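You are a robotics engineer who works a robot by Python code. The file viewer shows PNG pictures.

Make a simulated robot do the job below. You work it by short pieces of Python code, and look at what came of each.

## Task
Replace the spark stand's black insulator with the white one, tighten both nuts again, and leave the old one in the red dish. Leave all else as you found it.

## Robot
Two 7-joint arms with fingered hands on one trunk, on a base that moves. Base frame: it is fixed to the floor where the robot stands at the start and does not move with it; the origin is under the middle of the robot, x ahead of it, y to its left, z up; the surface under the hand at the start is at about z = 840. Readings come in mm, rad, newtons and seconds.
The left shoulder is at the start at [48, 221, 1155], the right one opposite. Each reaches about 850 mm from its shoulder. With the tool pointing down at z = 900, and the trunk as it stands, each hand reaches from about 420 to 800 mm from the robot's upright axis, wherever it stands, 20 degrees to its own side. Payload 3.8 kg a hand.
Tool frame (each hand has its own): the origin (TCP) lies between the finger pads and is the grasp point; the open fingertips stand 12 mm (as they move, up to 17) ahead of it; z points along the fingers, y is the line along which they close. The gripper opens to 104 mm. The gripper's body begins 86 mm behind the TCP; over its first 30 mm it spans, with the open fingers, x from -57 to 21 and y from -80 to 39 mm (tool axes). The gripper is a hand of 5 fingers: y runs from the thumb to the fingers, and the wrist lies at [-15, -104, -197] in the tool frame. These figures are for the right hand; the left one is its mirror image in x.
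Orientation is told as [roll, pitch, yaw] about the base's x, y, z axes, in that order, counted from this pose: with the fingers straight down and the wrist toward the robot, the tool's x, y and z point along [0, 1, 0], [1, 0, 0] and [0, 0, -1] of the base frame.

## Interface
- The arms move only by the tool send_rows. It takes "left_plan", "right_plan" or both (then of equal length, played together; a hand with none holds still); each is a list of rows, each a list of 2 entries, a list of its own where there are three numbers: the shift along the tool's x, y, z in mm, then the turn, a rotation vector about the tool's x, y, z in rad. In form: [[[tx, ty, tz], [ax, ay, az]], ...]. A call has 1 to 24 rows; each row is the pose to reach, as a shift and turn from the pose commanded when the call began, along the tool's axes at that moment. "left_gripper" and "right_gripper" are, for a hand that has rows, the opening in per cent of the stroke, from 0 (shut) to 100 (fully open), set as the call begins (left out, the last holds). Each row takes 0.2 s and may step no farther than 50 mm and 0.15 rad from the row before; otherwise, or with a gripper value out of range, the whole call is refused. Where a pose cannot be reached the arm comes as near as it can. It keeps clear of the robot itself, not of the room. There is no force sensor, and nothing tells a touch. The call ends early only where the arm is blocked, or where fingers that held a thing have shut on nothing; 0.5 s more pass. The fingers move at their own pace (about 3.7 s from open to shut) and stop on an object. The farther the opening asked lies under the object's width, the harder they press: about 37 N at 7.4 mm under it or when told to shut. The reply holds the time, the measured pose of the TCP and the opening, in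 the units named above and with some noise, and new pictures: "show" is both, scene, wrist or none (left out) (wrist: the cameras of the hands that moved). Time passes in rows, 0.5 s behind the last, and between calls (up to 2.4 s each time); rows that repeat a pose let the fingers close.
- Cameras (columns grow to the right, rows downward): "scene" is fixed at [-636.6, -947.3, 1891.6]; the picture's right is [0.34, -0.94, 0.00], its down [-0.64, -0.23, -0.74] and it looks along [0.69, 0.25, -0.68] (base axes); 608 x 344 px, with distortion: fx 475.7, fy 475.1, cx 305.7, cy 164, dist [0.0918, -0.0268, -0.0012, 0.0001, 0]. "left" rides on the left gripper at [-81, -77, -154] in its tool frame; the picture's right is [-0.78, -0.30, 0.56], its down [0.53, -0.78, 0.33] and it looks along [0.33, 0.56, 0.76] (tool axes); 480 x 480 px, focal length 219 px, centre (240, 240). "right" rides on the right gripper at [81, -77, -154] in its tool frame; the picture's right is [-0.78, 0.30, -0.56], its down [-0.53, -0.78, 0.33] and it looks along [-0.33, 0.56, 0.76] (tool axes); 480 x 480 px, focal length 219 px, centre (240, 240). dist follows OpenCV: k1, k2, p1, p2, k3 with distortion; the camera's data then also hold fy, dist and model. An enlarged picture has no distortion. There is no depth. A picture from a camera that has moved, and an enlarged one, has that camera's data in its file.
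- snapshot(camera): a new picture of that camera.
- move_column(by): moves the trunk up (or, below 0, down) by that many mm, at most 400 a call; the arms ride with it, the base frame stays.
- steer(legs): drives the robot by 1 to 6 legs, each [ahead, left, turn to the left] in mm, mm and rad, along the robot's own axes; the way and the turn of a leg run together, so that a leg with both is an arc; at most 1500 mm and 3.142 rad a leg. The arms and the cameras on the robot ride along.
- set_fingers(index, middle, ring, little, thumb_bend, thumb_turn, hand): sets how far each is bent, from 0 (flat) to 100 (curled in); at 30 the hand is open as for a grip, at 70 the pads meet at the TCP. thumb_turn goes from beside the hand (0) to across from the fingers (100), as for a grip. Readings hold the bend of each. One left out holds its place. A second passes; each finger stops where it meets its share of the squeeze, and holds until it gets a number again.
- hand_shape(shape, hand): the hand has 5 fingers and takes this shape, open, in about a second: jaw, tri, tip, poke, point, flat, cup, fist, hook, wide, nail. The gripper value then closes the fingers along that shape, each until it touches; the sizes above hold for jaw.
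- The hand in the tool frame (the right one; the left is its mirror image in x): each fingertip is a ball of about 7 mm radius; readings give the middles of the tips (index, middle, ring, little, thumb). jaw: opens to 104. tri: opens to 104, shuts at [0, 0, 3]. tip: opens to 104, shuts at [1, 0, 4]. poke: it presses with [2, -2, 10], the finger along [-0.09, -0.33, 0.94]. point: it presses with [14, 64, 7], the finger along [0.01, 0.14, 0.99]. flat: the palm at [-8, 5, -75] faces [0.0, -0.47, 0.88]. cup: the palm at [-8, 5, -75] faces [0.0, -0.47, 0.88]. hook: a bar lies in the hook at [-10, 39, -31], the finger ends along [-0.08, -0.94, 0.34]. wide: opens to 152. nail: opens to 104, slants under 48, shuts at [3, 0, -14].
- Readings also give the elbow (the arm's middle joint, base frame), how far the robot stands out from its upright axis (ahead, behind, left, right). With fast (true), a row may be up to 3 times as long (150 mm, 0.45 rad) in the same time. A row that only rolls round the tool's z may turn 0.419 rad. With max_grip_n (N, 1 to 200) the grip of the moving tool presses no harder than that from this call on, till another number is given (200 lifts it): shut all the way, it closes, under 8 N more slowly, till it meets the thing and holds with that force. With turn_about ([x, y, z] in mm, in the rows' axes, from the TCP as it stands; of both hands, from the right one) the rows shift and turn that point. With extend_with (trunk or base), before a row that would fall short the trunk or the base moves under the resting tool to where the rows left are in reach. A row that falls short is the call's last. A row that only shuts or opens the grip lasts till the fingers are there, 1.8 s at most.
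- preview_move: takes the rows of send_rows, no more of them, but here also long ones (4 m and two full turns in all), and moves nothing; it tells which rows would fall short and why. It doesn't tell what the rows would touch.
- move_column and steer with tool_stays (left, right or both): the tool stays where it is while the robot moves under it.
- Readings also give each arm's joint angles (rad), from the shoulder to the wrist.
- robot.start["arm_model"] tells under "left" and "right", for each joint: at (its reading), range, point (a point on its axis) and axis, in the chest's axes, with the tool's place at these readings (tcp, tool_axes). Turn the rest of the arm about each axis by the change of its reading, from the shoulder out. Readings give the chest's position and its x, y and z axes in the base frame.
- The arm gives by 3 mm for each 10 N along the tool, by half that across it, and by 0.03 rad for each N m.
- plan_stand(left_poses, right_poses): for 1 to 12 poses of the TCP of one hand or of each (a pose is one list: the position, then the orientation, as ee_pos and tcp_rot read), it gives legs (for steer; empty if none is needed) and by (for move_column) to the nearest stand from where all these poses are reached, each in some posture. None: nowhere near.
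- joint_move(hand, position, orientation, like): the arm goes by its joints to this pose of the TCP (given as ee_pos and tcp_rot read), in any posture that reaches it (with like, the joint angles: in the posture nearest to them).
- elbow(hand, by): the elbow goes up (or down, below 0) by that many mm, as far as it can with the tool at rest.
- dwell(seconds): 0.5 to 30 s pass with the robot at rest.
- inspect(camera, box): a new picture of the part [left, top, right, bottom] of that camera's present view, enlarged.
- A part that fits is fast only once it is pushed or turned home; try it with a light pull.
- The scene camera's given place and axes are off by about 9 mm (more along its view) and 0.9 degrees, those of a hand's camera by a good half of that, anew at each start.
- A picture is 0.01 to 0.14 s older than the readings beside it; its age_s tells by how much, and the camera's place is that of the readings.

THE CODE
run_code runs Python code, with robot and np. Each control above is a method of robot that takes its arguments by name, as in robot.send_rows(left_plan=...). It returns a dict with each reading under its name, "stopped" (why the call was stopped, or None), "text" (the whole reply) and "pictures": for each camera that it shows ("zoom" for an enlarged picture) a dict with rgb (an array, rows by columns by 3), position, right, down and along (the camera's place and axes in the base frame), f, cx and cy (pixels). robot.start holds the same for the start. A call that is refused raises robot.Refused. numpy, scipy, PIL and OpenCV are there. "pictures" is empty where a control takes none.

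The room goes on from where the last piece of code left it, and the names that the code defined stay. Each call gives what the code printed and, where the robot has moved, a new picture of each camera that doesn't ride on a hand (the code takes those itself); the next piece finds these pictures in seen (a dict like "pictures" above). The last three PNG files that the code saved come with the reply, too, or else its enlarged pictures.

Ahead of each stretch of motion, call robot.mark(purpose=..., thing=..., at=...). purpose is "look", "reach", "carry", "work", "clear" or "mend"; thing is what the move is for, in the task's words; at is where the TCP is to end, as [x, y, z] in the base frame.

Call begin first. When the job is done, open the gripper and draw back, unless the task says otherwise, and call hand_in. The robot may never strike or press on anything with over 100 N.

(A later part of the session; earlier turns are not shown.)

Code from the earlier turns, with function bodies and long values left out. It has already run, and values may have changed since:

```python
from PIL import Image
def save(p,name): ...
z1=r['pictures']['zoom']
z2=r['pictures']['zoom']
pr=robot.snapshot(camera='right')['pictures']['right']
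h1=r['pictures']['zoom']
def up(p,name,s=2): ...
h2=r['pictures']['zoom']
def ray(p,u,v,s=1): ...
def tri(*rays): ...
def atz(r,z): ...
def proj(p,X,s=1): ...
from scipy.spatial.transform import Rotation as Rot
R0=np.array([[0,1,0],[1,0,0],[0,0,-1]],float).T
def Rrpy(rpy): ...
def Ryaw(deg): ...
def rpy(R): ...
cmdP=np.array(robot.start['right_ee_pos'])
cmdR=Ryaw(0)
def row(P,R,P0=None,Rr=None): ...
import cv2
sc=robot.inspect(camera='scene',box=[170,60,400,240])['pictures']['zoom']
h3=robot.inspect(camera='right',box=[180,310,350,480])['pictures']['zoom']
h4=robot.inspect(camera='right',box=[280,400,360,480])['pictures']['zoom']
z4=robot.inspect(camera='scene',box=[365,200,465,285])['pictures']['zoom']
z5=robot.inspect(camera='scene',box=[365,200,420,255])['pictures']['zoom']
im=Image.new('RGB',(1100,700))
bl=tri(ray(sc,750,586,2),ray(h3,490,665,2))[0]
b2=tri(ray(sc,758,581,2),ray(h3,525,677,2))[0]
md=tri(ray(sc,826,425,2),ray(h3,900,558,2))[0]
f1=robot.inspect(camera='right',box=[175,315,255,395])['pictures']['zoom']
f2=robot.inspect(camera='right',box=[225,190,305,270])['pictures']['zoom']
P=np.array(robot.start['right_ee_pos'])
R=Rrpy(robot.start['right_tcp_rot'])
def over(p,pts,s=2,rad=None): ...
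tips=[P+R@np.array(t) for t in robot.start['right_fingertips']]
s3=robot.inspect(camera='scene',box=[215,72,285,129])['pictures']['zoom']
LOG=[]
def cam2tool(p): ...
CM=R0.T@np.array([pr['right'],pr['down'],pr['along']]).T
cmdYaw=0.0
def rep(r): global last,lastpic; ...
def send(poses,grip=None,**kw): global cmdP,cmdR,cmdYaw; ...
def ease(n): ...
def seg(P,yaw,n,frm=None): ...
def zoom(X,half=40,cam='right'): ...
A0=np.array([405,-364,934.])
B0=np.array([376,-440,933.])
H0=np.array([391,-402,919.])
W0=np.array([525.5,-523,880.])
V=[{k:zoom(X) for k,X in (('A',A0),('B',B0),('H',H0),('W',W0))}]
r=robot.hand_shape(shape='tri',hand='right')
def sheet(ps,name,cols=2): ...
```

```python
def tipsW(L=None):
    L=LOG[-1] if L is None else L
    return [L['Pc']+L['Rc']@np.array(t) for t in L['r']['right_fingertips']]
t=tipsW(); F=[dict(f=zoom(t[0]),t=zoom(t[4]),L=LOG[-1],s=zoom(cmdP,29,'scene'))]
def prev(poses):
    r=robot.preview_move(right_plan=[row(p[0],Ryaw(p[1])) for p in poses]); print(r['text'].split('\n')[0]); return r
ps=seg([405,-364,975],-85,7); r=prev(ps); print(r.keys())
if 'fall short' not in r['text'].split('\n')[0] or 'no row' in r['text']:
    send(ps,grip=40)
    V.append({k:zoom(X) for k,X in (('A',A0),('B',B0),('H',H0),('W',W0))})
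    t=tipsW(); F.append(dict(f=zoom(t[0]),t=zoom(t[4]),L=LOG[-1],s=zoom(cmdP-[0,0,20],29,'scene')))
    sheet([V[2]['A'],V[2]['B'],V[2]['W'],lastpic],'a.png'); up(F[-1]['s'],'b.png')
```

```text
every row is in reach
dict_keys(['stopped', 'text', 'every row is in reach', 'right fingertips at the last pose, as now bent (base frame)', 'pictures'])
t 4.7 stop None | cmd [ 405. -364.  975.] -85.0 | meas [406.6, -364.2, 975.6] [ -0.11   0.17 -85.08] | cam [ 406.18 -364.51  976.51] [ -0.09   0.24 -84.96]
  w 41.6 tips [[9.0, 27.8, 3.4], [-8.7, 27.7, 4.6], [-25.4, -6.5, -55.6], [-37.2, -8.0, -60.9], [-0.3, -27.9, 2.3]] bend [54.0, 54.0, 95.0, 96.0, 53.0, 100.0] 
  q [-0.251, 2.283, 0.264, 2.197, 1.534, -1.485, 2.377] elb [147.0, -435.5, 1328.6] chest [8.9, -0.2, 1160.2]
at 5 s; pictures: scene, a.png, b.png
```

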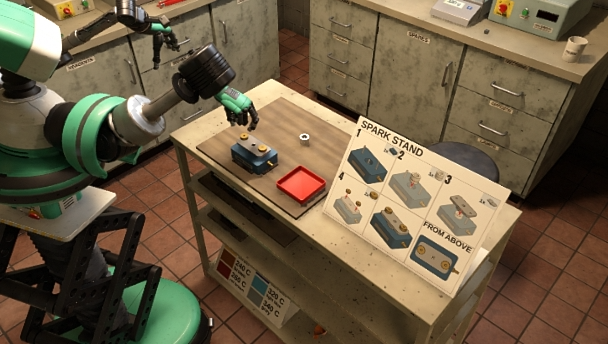

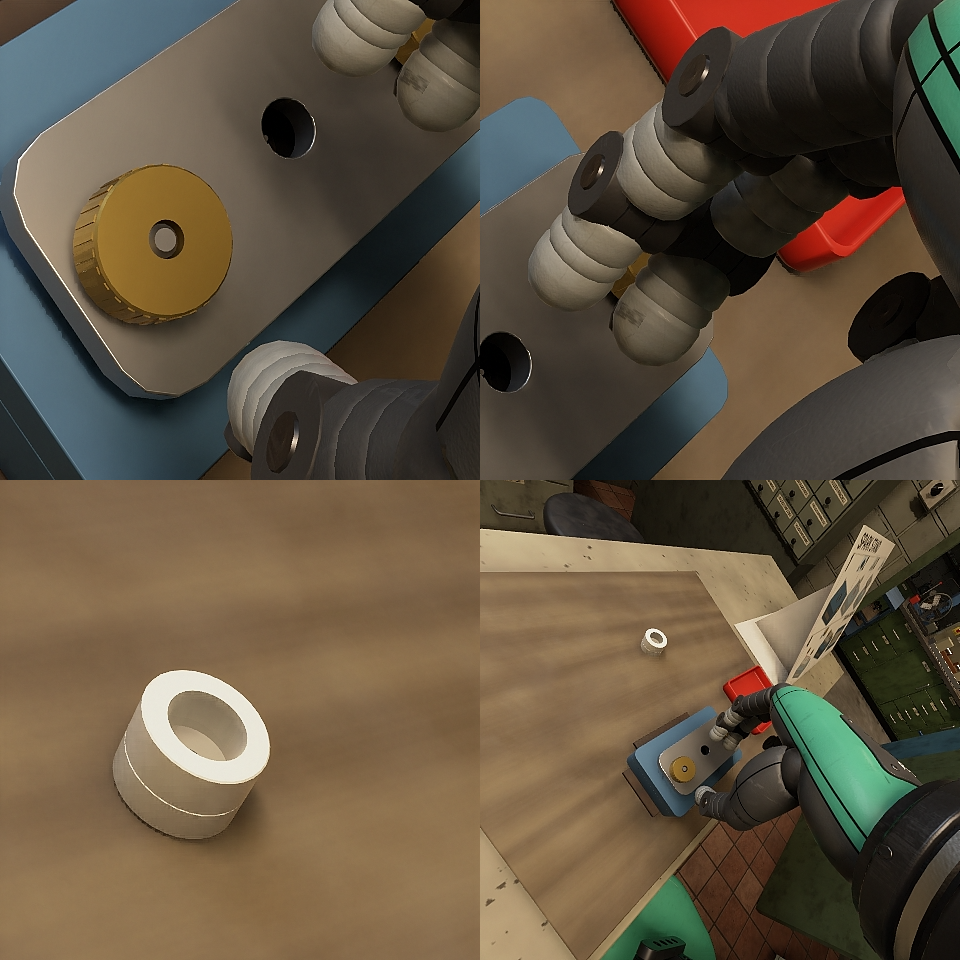

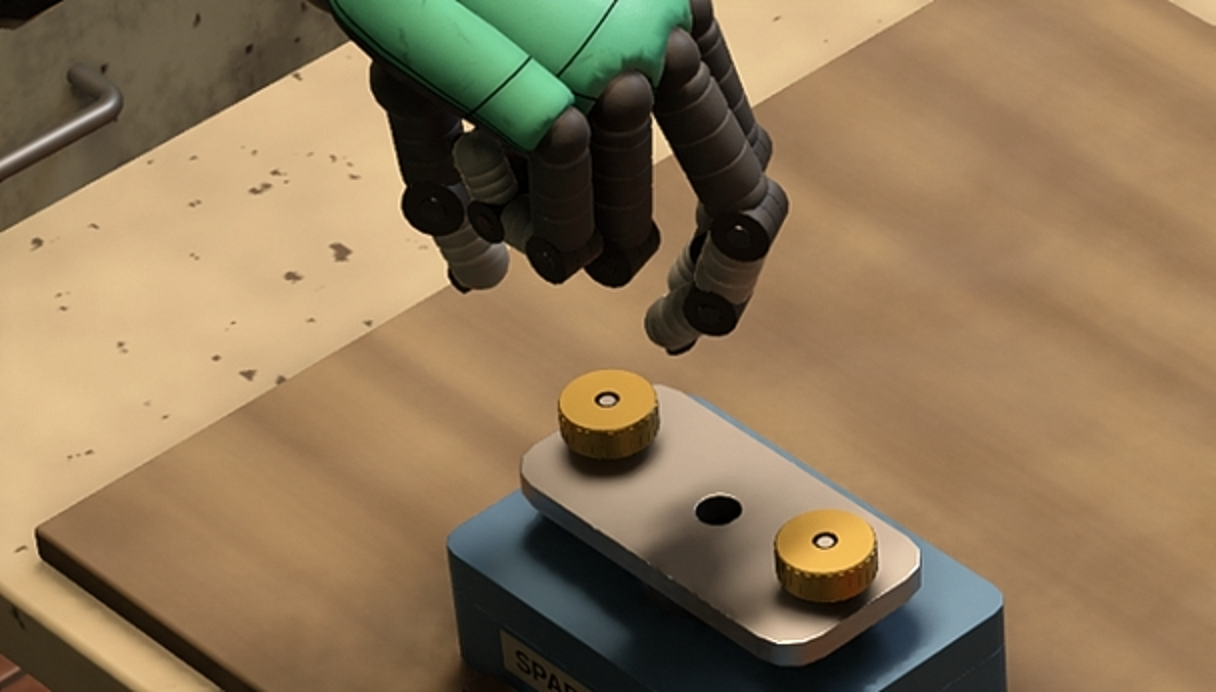

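```python
from scipy.ndimage import map_coordinates, gaussian_filter
from scipy.optimize import least_squares
def projN(p,X):
    d=np.atleast_2d(X)-np.array(p['position']); zc=d@np.array(p['along'])
    return np.stack([p['cx']+p['f']*(d@np.array(p['right']))/zc, p['cy']+p['f']*(d@np.array(p['down']))/zc],1)
def circ(C,r,n=90,a0=0,a1=360):
    a=np.radians(np.linspace(a0,a1,n,endpoint=False)); return np.array(C)+r*np.stack([np.cos(a),np.sin(a),0*a],1)
def fitcirc(p,C,r,win=1.0,it=3,fixr=False,thr=2.0):
    C=np.array(C,float); im=gaussian_filter(p['rgb'].astype(float),(0.8,0.8,0))
    for k in range(it):
        a=np.linspace(0,2*np.pi,120,endpoint=False); rr=r+np.linspace(-win,win,41)
        X=C+np.stack([np.outer(np.cos(a),rr),np.outer(np.sin(a),rr),np.zeros((120,41))],2)
        uv=projN(p,X.reshape(-1,3))-0.5
        v=np.stack([map_coordinates(im[:,:,c],[uv[:,1],uv[:,0]],order=3,mode='nearest') for c in range(3)],1).reshape(120,41,3)
        g=np.linalg.norm(np.gradient(v,axis=1),axis=2); j=g.argmax(1); ok=(j>0)&(j<40)
        pts=X[np.arange(120),j][ok][:,:2]
        f=lambda x:np.linalg.norm(pts-x[:2],axis=1)-(r if fixr else x[2])
        s=least_squares(f,[C[0],C[1],r],loss='cauchy',f_scale=0.12); C[:2]=s.x[:2]
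        if not fixr: r=s.x[2]
        win=max(win*0.65,0.5)
    return C,r,int((abs(s.fun)<0.25).sum())
def draw(p,curves,s=1):
    im=np.array(Image.fromarray(p['rgb']).resize((p['rgb'].shape[1]*s,p['rgb'].shape[0]*s),Image.BICUBIC))
    for c in curves:
        for u in projN(p,c)*s-0.5:
            x,y=int(round(u[0])),int(round(u[1]))
            if 0<=x<im.shape[1]-1 and 0<=y<im.shape[0]-1: im[y:y+(2 if s>1 else 1),x:x+(2 if s>1 else 1)]=(0,255,0)
    return im
Z0=dict(A=934,B=934,H=920,W=880); RR=dict(A=13,B=13,H=6,W=14)
man=[(h1,'A',227.5,114.5),(h1,'B',386.5,311),(h1,'H',293,221),(h2,'W',258,234.5),
(V[1]['A'],'A',209,220),(V[1]['A'],'H',371,258),(V[1]['B'],'B',209,229),(V[1]['W'],'W',223,243),
(V[2]['A'],'A',166,239),(V[2]['A'],'H',289,128),(V[2]['W'],'W',206,246),
(z2,'A',235,66),(z2,'B',350,140),(z2,'H',294,124),(z1,'W',405,75)]
OBS=[]; ims=[]
for p,k,u,v in man:
    C,r,n=fitcirc(p,atz(ray(p,u,v),Z0[k]),RR[k],1.5); print(k,C,round(r,2),n)
    OBS.append((p,k,proj(p,C),r/np.linalg.norm(C-p['position'])))
    im=draw(p,[circ(C,r)],2); u=(proj(p,C)*2).astype(int); im=np.pad(im,((170,170),(170,170),(0,0))); ims.append(im[u[1]:u[1]+340,u[0]:u[0]+340])
sheet(ims,'a.png',4)
sheet([over(F[0]['f'],tipsW(F[0]['L']),1,7),over(F[0]['t'],tipsW(F[0]['L']),1,7),over(F[1]['f'],tipsW(F[1]['L']),1,7),over(F[1]['t'],tipsW(F[1]['L']),1,7)],'b.png')
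```

```text
A [ 405.8  -364.53  934.  ] 12.24 111
B [ 374.85 -438.71  934.  ] 12.2 109
H [ 390.38 -401.63  920.  ] 5.91 116
W [ 523.06 -521.62  880.  ] 14.81 0
A [ 410.52 -359.19  934.  ] 12.11 111
H [ 394.99 -396.16  920.  ] 5.82 119
B [ 379.57 -432.43  934.  ] 12.3 70
W [ 525.06 -517.04  880.  ] 15.59 120
A [ 416.58 -357.52  934.  ] 11.99 104
H [ 401.1  -394.28  920.  ] 5.76 113
W [ 528.96 -514.62  880.  ] 15.55 120
A [ 406.98 -363.25  934.  ] 12.77 102
B [ 373.45 -441.48  934.  ] 12.8 91
H [ 389.92 -402.4   920.  ] 6.0 115
W [ 528.36 -523.28  880.  ] 14.0 0
at 5 s; pictures: a.png, b.png
```

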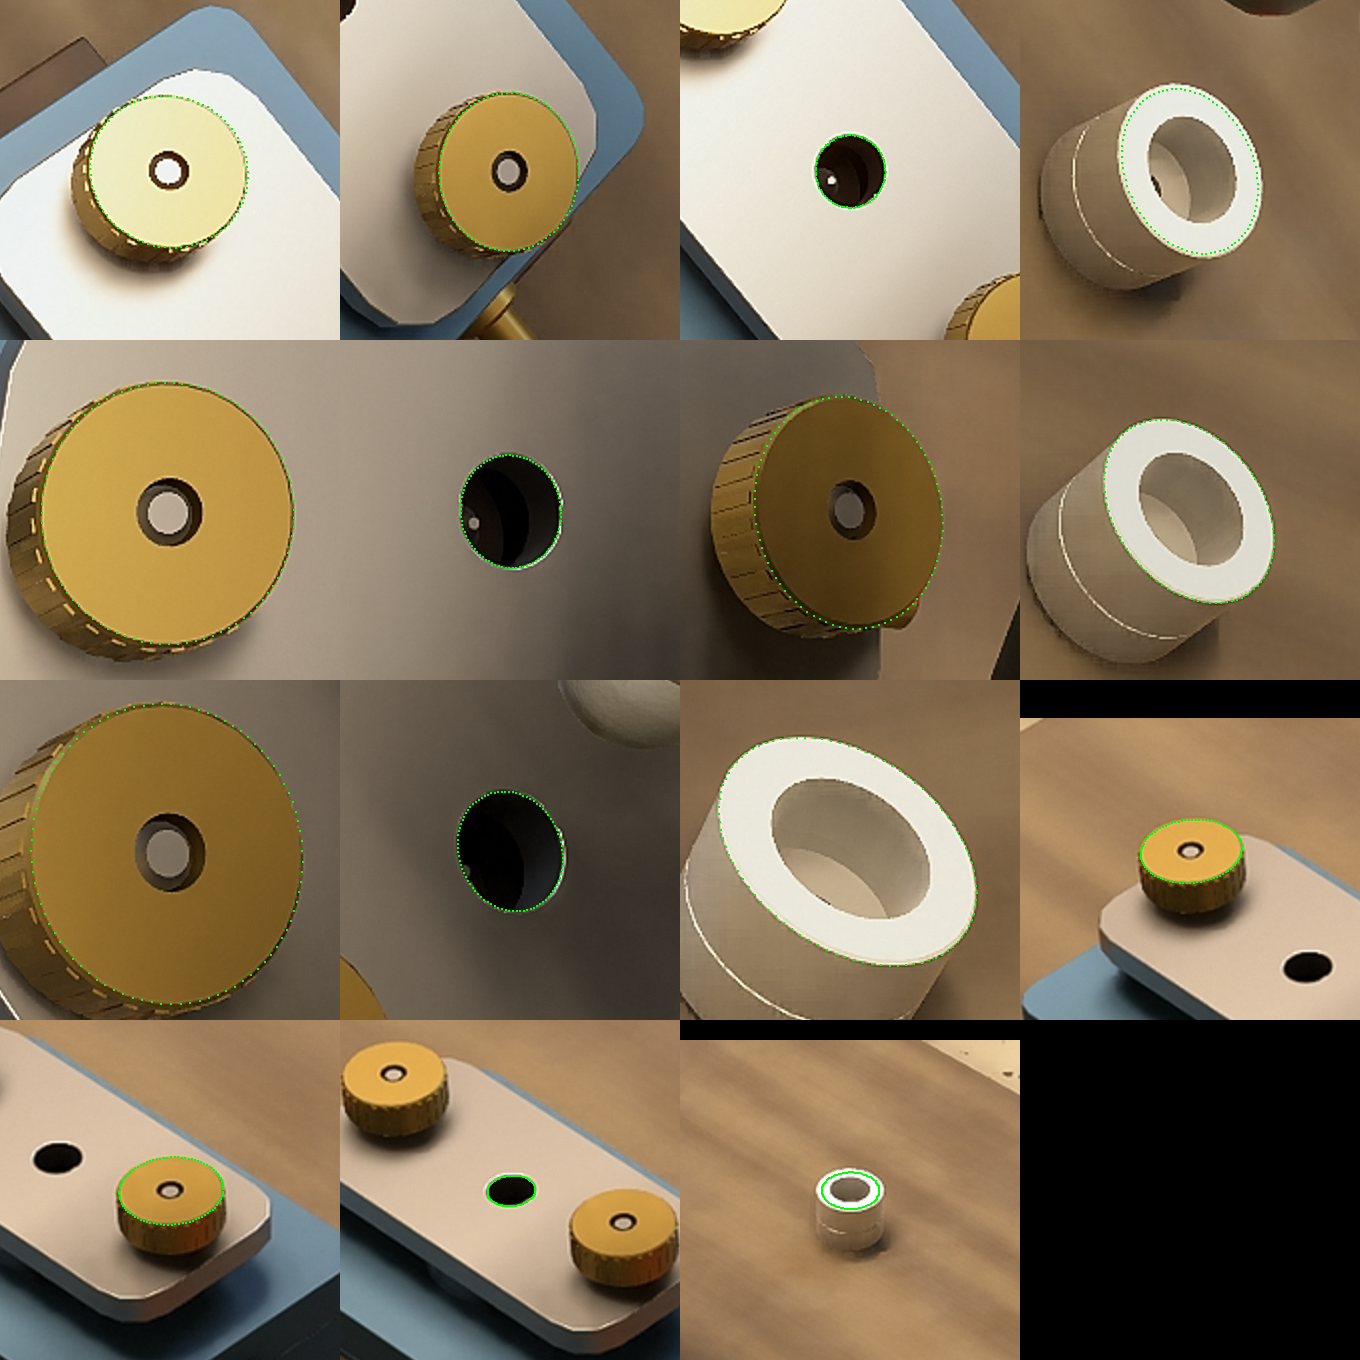

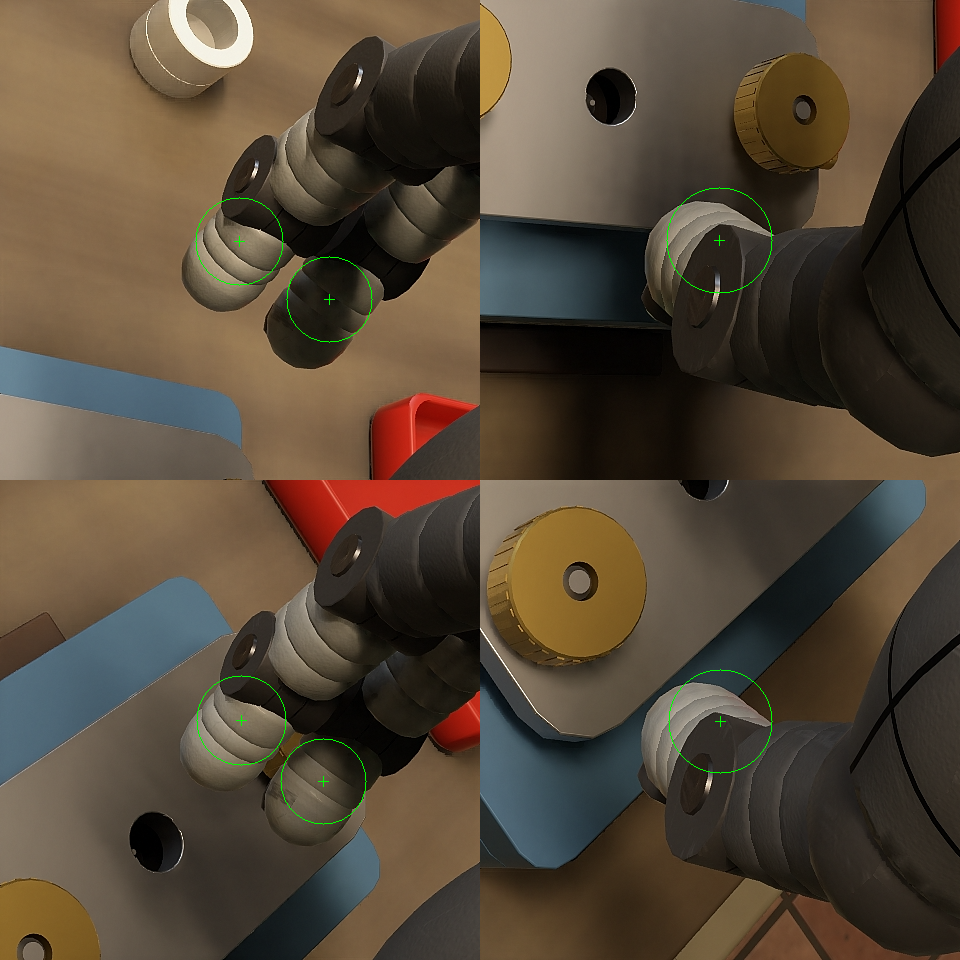

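```python
RR['W']=15.6; RR['A']=RR['B']=12.3
OBS=[]
for p,k,u,v in man:
    C,r,n=fitcirc(p,atz(ray(p,u,v),Z0[k]),RR[k],1.5)
    OBS.append((p,k,proj(p,C),r/np.linalg.norm(C-p['position']),n))
P_,R_=cam2tool(pr); t0=[P_+R_@np.array(t) for t in [[6,58.3,3.2],[-11,58.7,3.9],[-27.7,60,-0.2],[-43.2,57.5,-18.9],[0,-58.6,1.8]]]
t1=tipsW(F[0]['L']); t2=tipsW(F[1]['L'])
KN=[(f2,t0[0],(135,245)),(f2,t0[1],(207.5,299)),(f2,t0[2],(292,336.5)),(f1,t0[4],(214,252.5)),
(F[0]['f'],t1[0],(224,269)),(F[0]['f'],t1[1],(308,327)),(F[0]['t'],t1[4],(222,258)),
(F[1]['f'],t2[0],(223,267)),(F[1]['f'],t2[1],(306,323)),(F[1]['t'],t2[4],(218,259)),
(s3,t0[0],(322.5,155)),(s3,t0[1],(356,163.5)),(s3,t0[2],(387,163)),(s3,t0[3],(414,140)),(s3,t0[4],(229.5,295)),
(F[1]['s'],t2[4],(240,130)),(F[1]['s'],t2[1],(334.5,162.5))]
def isscene(p): return p['position'][0]<-500
def corr(p,x=None):
    x=CAL if x is None else x
    d=x[6:12] if isscene(p) else x[:6]
    C=np.array([p['right'],p['down'],p['along']]).T; C2=C@Rot.from_rotvec(np.radians(d[3:])).as_matrix()
    q=dict(p); q.update(position=np.array(p['position'])+C@d[:3],right=C2[:,0],down=C2[:,1],along=C2[:,2]); return q
keys=['A','B','H','W']
def res(x,wt=1):
    out=list(x[:3]/4)+list(x[3:6]/0.5)+list(x[6:9]/8)+list(x[9:12]/0.8)
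    pts={k:x[12+4*i:16+4*i] for i,k in enumerate(keys)}
    for p,k,uv,ar,n in OBS:
        q=corr(p,x); D=np.linalg.norm(pts[k][:3]-q['position'])
        out+=list((proj(q,pts[k][:3])-uv)*D/p['f']/(0.25 if isscene(p) else 0.15))+[(ar*D-pts[k][3])/(0.3 if isscene(p) or n<100 else 0.08)]
    for p,X,uv in KN:
        q=corr(p,x); D=np.linalg.norm(X-q['position']); out+=list((proj(q,X)-uv)*D/p['f']/0.7*wt)
    out.append((pts['A'][2]-pts['B'][2])/0.3)
    return np.array(out)
x0=np.r_[np.zeros(12),A0,12.3,B0,12.3,H0,6,W0,15.6]
for wt in (0.01,1):
    s=least_squares(res,x0,args=(wt,)); print(wt,'cost',s.cost); print(s.x[:12]); print(s.x[12:].reshape(-1,4)); print('sd',np.sqrt(np.diag(np.linalg.inv(s.jac.T@s.jac)))[12:].reshape(-1,4)[0])
print(s.fun[12:12+45].reshape(-1,3).T); print(s.fun[57:-1].reshape(-1,2).T)
CAL=s.x[:12].copy()
```

```text
0.01 cost 8.532562608065048
[-0.55 -3.1  -1.78 -0.03  0.29  0.29 -4.45  1.48  4.55 -0.11  0.36 -0.26]
[[ 413.99 -364.85  921.66   12.87]
 [ 380.91 -442.75  921.56   12.84]
 [ 397.38 -403.78  907.5     6.17]
 [ 532.12 -527.36  871.96   16.2 ]]
sd [0.34 0.22 4.28 0.08]
1 cost 21.232040827333606
[ 2.09 -3.68 -3.62  0.14  0.24  0.33 -7.88  3.14 16.64  0.14  0.43 -0.34]
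[[ 414.13 -364.93  926.75   12.77]
 [ 381.35 -442.28  926.63   12.75]
 [ 397.71 -403.58  912.67    6.13]
 [ 531.5  -525.81  878.01   16.06]]
sd [0.21 0.14 0.46 0.06]
[[-0.18 -0.18  0.62  0.51 -0.37  0.01  0.47 -1.18 -0.1  -0.52  0.66  0.4   0.09 -0.02  0.1 ]
 [-0.98 -0.44 -0.47  0.29  1.74  1.37  0.23 -0.4  -1.5  -0.36  0.08  0.29 -0.   -0.17 -0.09]
 [ 0.27 -0.17  0.41 -0.14 -0.22 -0.17  0.72 -0.22  0.02 -0.1   0.27 -0.22 -0.07 -0.51  0.37]]
[[-0.16 -0.16  0.32  0.86 -0.72  0.37  0.06 -0.15 -0.53  1.04  0.25 -0.57  0.26 -0.6  -0.18 -0.98  0.14]
 [ 0.96  0.63  0.37 -0.6  -0.5  -0.97  0.96 -0.21  0.31  0.86  1.73  1.18  0.44  0.34 -0.85 -0.89 -1.99]]
at 5 s; pictures: none, as the robot has not moved
```

```python
A,B,H,W=[s.x[12+4*i:15+4*i].copy() for i in range(4)]
ul=(A-B); ul[2]=0; ul/=np.linalg.norm(ul); un=np.array([ul[1],-ul[0],0]); HEAD=np.degrees(np.arctan2(un[1],un[0])); print(HEAD,np.linalg.norm(A-B))
ez=np.array([0,0,1.])
def rect(C,l,w,head=None,n=40):
    h=np.radians(HEAD if head is None else head); n_=np.array([np.cos(h),np.sin(h),0]); l_=np.array([-np.sin(h),np.cos(h),0])
    c=[C+a*l/2*l_+b*w/2*n_ for a,b in ((1,1),(1,-1),(-1,-1),(-1,1),(1,1))]
    return np.vstack([np.linspace(c[i],c[i+1],n) for i in range(4)])
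c=lambda p:corr(p)
print('mat',tri(ray(c(sc),650,607,2),ray(c(h3),305,860,2)))
print('mat2',tri(ray(c(F[1]['s']),35,527,2),ray(c(pr),31,229)))
print('strip',tri(ray(c(h1),63,504,2),ray(c(z2),319,436,2)))
print('base',tri(ray(c(h1),112,325,2),ray(c(z2),303,280,2)),tri(ray(c(h1),905,570,2),ray(c(z2),887,343,2)))
for nm,a,b in (('dish1',(672,537),(395,650)),('dish2',(762,468),(563,330)),('dish3',(575,472),(172,385))): print(nm,tri(ray(c(sc),*a,2),ray(c(h3),*b,2)))
cur=[circ(A,13,40),circ(A-12*ez,13,40),circ(B,13,40),circ(B-14*ez,13,40),rect(H,116,56),circ(A,3.2,16),circ(A-ez,2,12),circ(W,16),circ(W-26*ez,16),circ(W,10,30)]
Image.fromarray(draw(c(z2),cur,2)).save('a.png')
sheet([draw(c(V[1]['A']),cur),draw(c(V[1]['B']),cur),draw(c(V[2]['A']),cur),draw(c(V[2]['W']),cur)],'b.png')
im=Image.open('b.png'); im.resize((1440,1440),Image.BICUBIC).save('b.png')
```

```text
-22.968476261633793 84.00561441053887
mat (array([ 210.98, -617.29,  849.46]), [0.22, 0.22])
mat2 (array([ 388.56, -195.41,  852.82]), [0.16, 0.16])
strip (array([ 363.92, -339.65,  858.17]), [0.35, 0.35])
base (array([ 384.98, -329.  ,  890.81]), [0.42, 0.42]) (array([ 412.18, -477.57,  891.75]), [0.37, 0.37])
dish1 (array([ 262.91, -615.15,  871.98]), [0.31, 0.31])
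dish2 (array([ 357.85, -656.28,  872.08]), [0.57, 0.57])
dish3 (array([ 303.06, -519.98,  871.13]), [0.13, 0.13])
at 5 s; pictures: a.png, b.png
```

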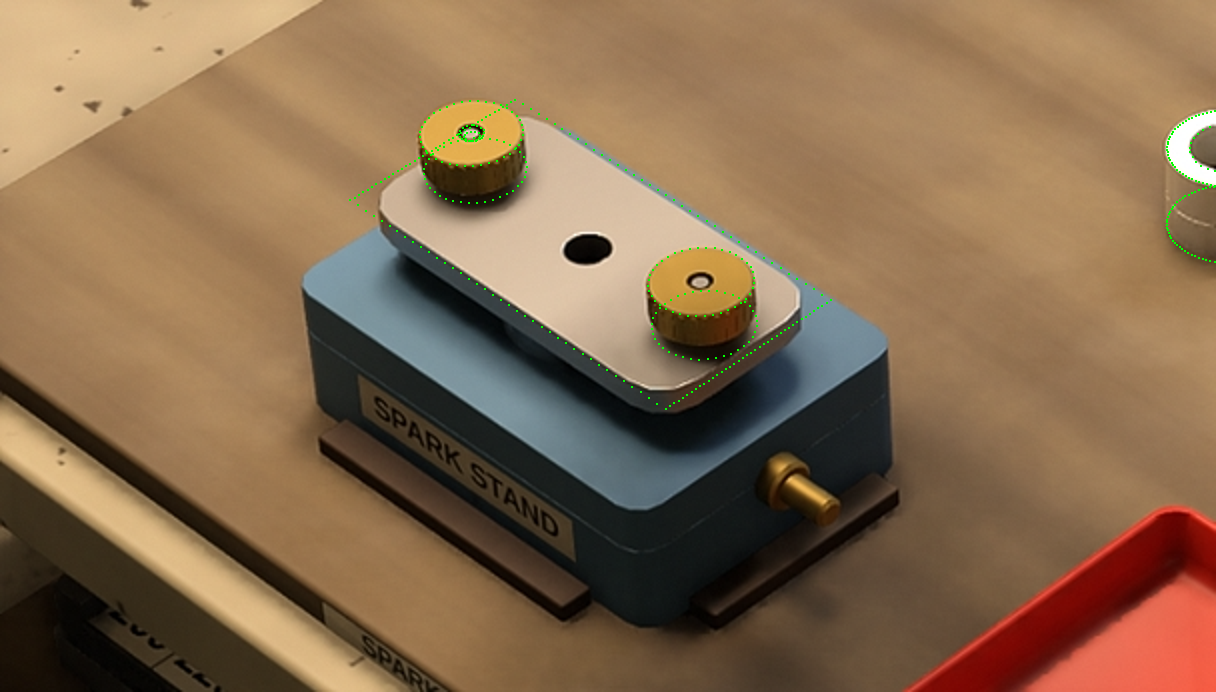

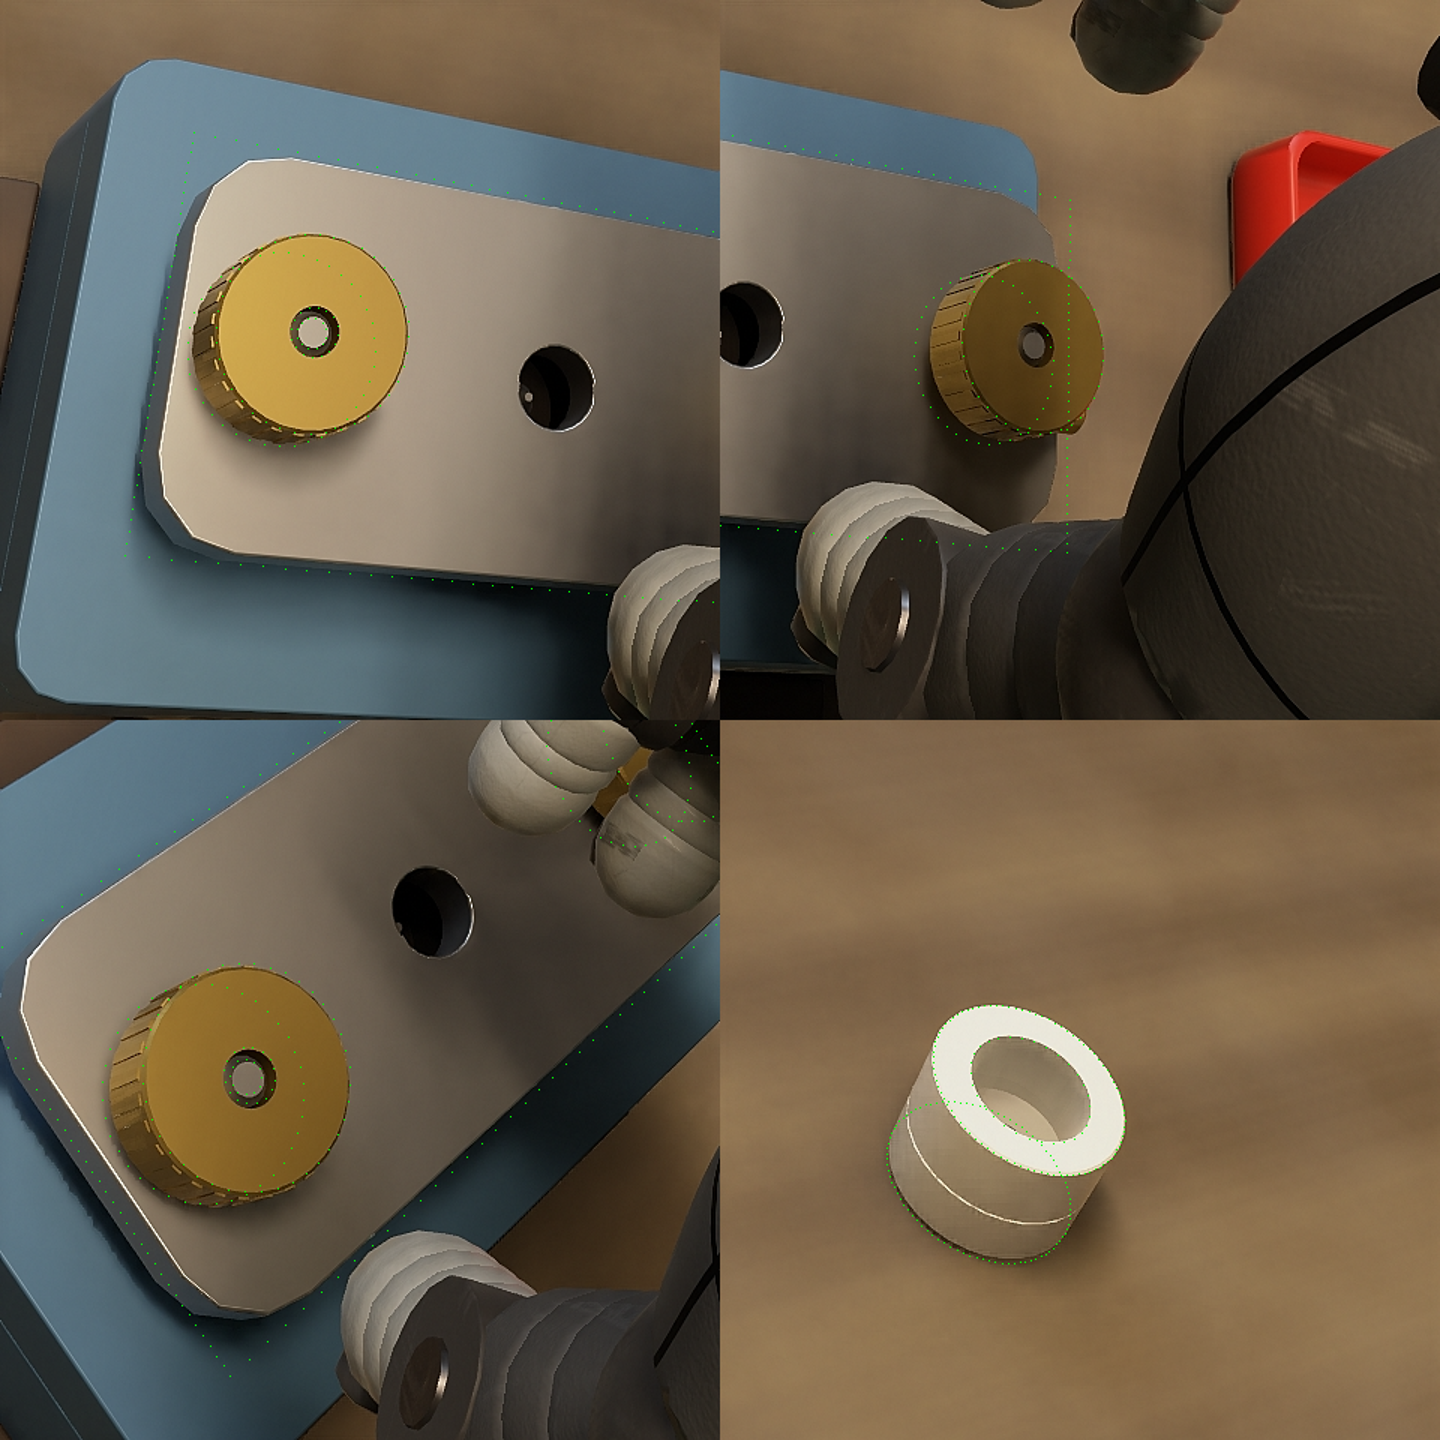

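```python
BIAS=np.array([0.5,-0.8,1.2]); OFF=np.array([0,1.05,0])
def at(C,z,yaw,off=None,bias=None):
    off=OFF if off is None else off; bias=BIAS if bias is None else bias
    return (np.array([C[0],C[1],z])-Ryaw(yaw)@off-bias,yaw)
def intool(X):
    L=LOG[-1]; return L['Rc'].T@(np.array(X)-L['Pc'])
def spline(wps,n):
    """smooth path through waypoints [(P,yaw)...] from the present command"""
    from scipy.interpolate import PchipInterpolator
    pts=np.array([np.r_[cmdP,cmdYaw]]+[np.r_[w[0],w[1]] for w in wps])
    d=np.diff(pts,axis=0); L=np.sqrt(np.linalg.norm(d[:,:3],axis=1)**2+(2.5*d[:,3])**2)**0.6
    u=np.r_[0,np.cumsum(L)]/L.sum(); f=PchipInterpolator(u,pts)
    return [(v[:3],float(v[3])) for v in f(ease(n))]
robot.mark(purpose='reach',thing='left nut',at=[float(A[0]),float(A[1]),926.])
send(spline([at(A,946,-85),at(A,926,-85)],7),grip=36)
def look(C,r=12.77,name='a.png',extra=()):
    p=c(zoom(C)); q=c(zoom(C,29,'scene'))
    C1,r1,n1=fitcirc(p,C,r,1.5); print('hand fit',C1,round(r1,2),n1,'in tool',intool(C1))
    im=Image.new('RGB',(960+700,960)); im.paste(Image.fromarray(draw(p,[circ(C1,r1,40)]+list(extra),2)),(0,0)); im.paste(Image.fromarray(draw(q,[circ(C,r,24)]+list(extra),2)[:,258:958]),(960,0)); im.save(name)
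    return p,q,C1
p,q,C1=look(A)
```

```text
t 6.4 stop None | cmd [ 413.54 -363.09  924.8 ] -85.0 | meas [413.6, -362.3, 924.8] [ -0.06   0.17 -84.91] | cam [ 412.85 -363.15  925.32] [ -0.12   0.11 -84.88]
  w 39.3 tips [[8.8, 26.2, 4.1], [-8.9, 25.4, 3.0], [-25.4, -6.5, -55.6], [-36.0, -7.9, -61.5], [0.6, -27.5, 3.6]] bend [55.0, 56.0, 95.0, 96.0, 54.0, 100.0] 
  q [-0.426, 2.316, 0.276, 2.162, 1.452, -1.393, 2.47] elb [181.1, -428.6, 1311.6] chest [8.8, 0.3, 1160.1]
hand fit [ 412.88 -364.16  926.75] 12.86 89 in tool [-0.06  1.01 -1.43]
at 6 s; pictures: scene, a.png
```

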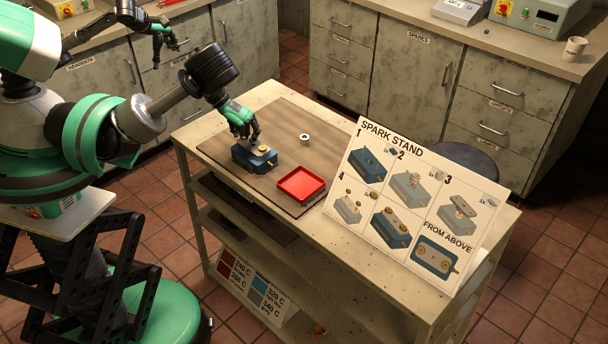

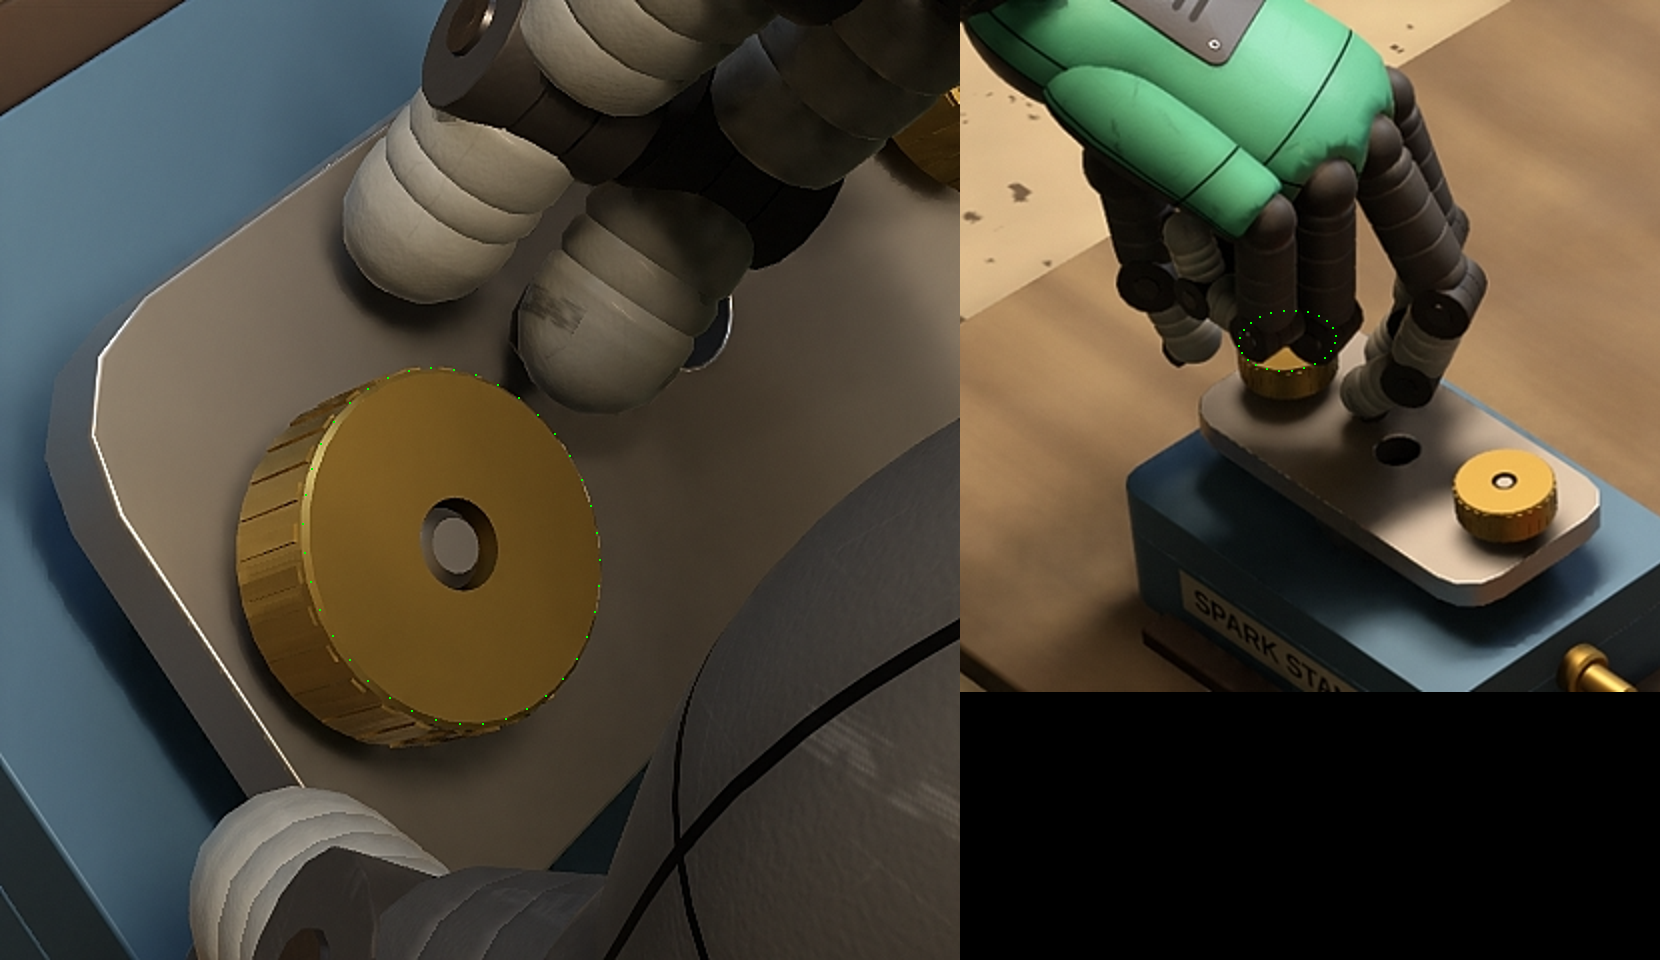

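```python
def hold(n,grip=None,**kw): return send([(cmdP.copy(),cmdYaw,cmdR.copy())]*n,grip,**kw)
def trap(n,k=2):
    v=np.ones(n); 
    for i in range(k): v[i]=v[-1-i]=(i+1)/(k+1)
    return np.cumsum(v)/v.sum()
def arc(C,z0,z1,y0,y1,n): return [at(C,z0+(z1-z0)*s_,y0+(y1-y0)*s_) for s_ in trap(n)]
robot.mark(purpose='work',thing='left nut (unscrew)',at=[float(A[0]),float(A[1]),927.])
hold(3,grip=15,max_grip_n=35)
p,q,C1=look(A,name='a.png')
ps=arc(A,926,927,-85,155,22); prev(ps)
```

```text
t 8.3 stop None | cmd [ 413.54 -363.09  924.8 ] -85.0 | meas [413.3, -361.9, 925.3] [ -0.06   0.17 -84.91] | cam [ 412.59 -362.79  925.82] [ -0.09   0.09 -84.9 ]
  w 17.9 tips [[9.5, 16.9, 3.0], [-9.7, 16.7, 2.6], [-24.9, -6.4, -63.9], [-36.3, -6.9, -69.0], [2.1, -16.2, 2.0]] bend [64.0, 64.0, 100.0, 100.0, 62.0, 100.0] 
  q [-0.424, 2.316, 0.276, 2.164, 1.454, -1.395, 2.471] elb [181.1, -428.6, 1311.6] chest [8.9, 0.4, 1160.1]
hand fit [ 414.16 -365.36  926.75] 12.73 46 in tool [ 1.33  2.7  -0.93]
right hand would fall short: row 16, 17, 18, 19, 20, 21, 22 (row 16: joint 2, 7 at its end (1 is at the shoulder); short by 1.0 mm and 1.99 rad; another posture of the arm reaches the last pose; with extend_with the robot looks for a place from which the rows are in reach)
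at 8 s; pictures: scene, a.png
```

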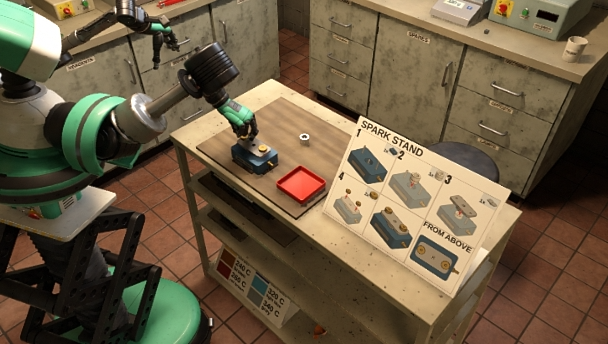

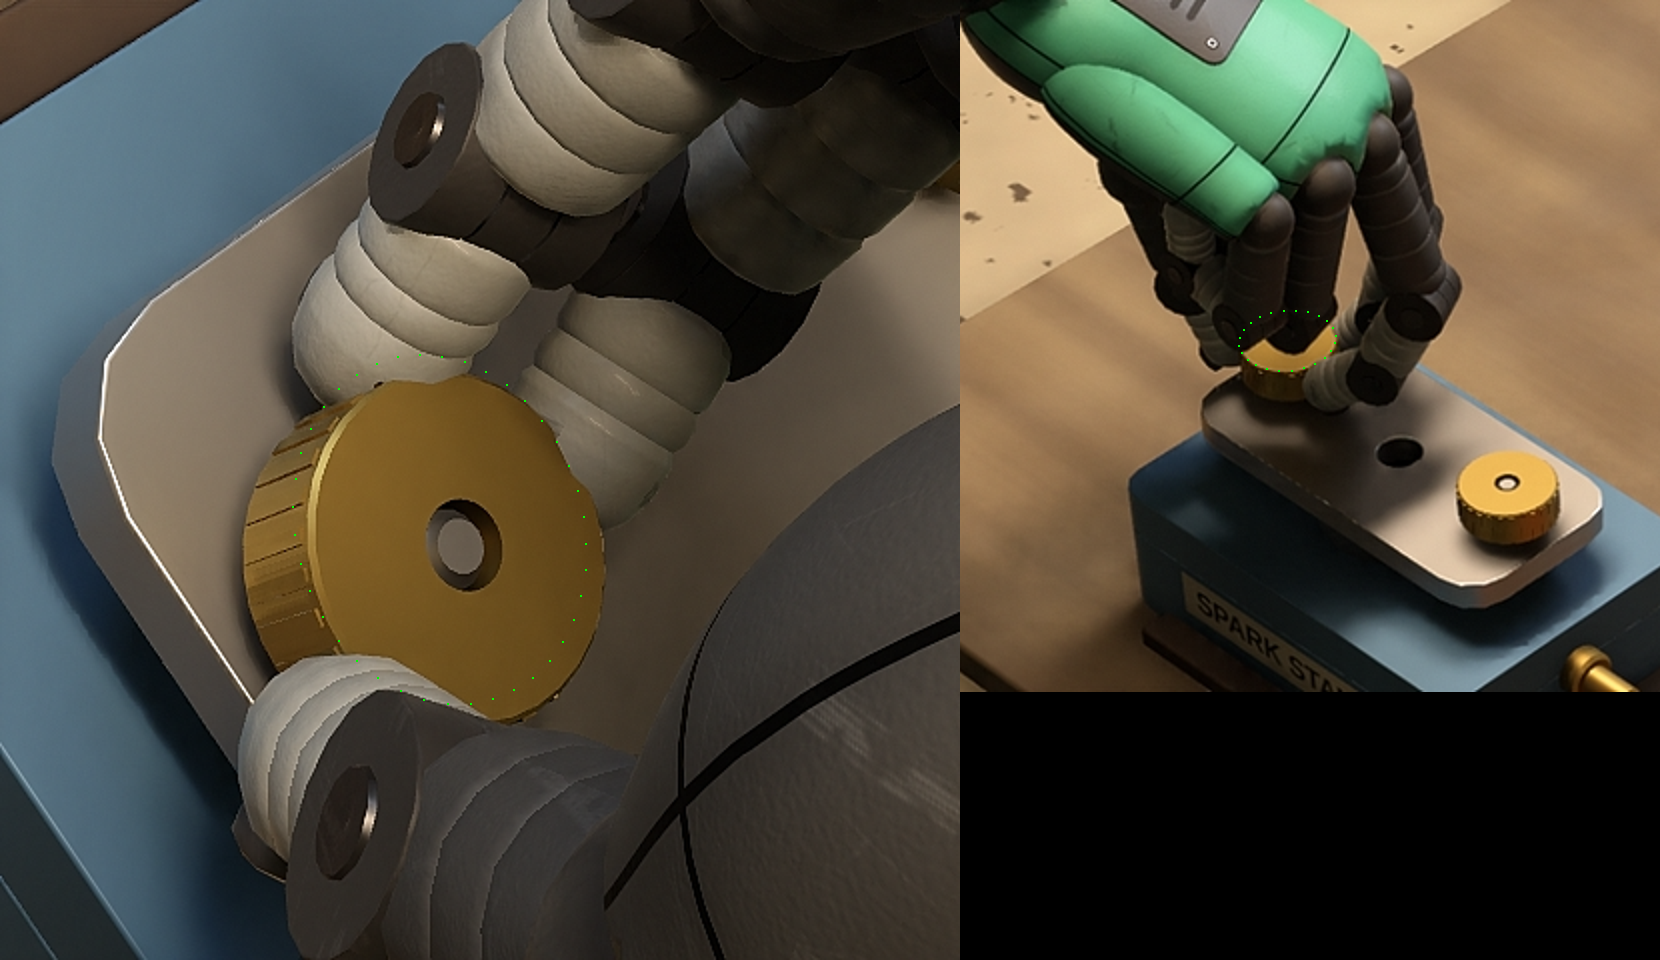

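```python
def rowp(p):
    R=p[2] if len(p)>2 else Ryaw(p[1]); r_=row(p[0],R); v=np.array(r_[1]); want=-np.radians(p[1]-cmdYaw)
    if abs(v[2]-want)>2:
        n=np.linalg.norm(v); v=v/n*(n-2*np.pi)
    return [r_[0],list(map(float,v))]
def send(poses,grip=None,**kw):
    global cmdP,cmdR,cmdYaw
    rows=[rowp(p) for p in poses]
    if grip is not None: kw['right_gripper']=grip
    r=robot.send_rows(right_plan=rows,**kw)
    e=poses[-1]; cmdP=np.array(e[0],float); cmdYaw=e[1]; cmdR=e[2] if len(e)>2 else Ryaw(e[1])
    rep(r)
    if r['stopped'] or 'short' in r['text']: print(r['text'])
    return r
def prev(poses):
    r=robot.preview_move(right_plan=[rowp(p) for p in poses]); t=r['text'].split('\n')[0]; print(t); return t.startswith('every row')
ps=arc(A,926,927,-85,140,22)
if prev(ps):
    send(ps)
    p,q,C1=look(A+ez,3.3,name='a.png')
```

```text
every row is in reach
t 13.3 stop None | cmd [ 414.44 -364.81  925.8 ] 140.0 | meas [414.4, -364.5, 926.5] [ -0.11   0.   139.57] | cam [ 413.87 -366.63  926.45] [ -0.14  -0.11 139.71]
  w 18.9 tips [[8.8, 16.1, 3.7], [-9.4, 15.1, 3.8], [-25.3, -4.7, -64.7], [-37.2, -5.2, -70.7], [0.0, -15.5, 3.7]] bend [63.0, 63.0, 100.0, 100.0, 63.0, 100.0] 
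  q [-0.648, 2.34, 0.215, 1.478, -0.422, 1.501, 0.653] elb [215.1, -427.3, 1283.8] chest [8.7, -0.8, 1160.1]
hand fit [ 412.87 -365.43  927.75] 3.06 86 in tool [-0.27  1.55 -1.29]
at 13 s; pictures: scene, a.png
```

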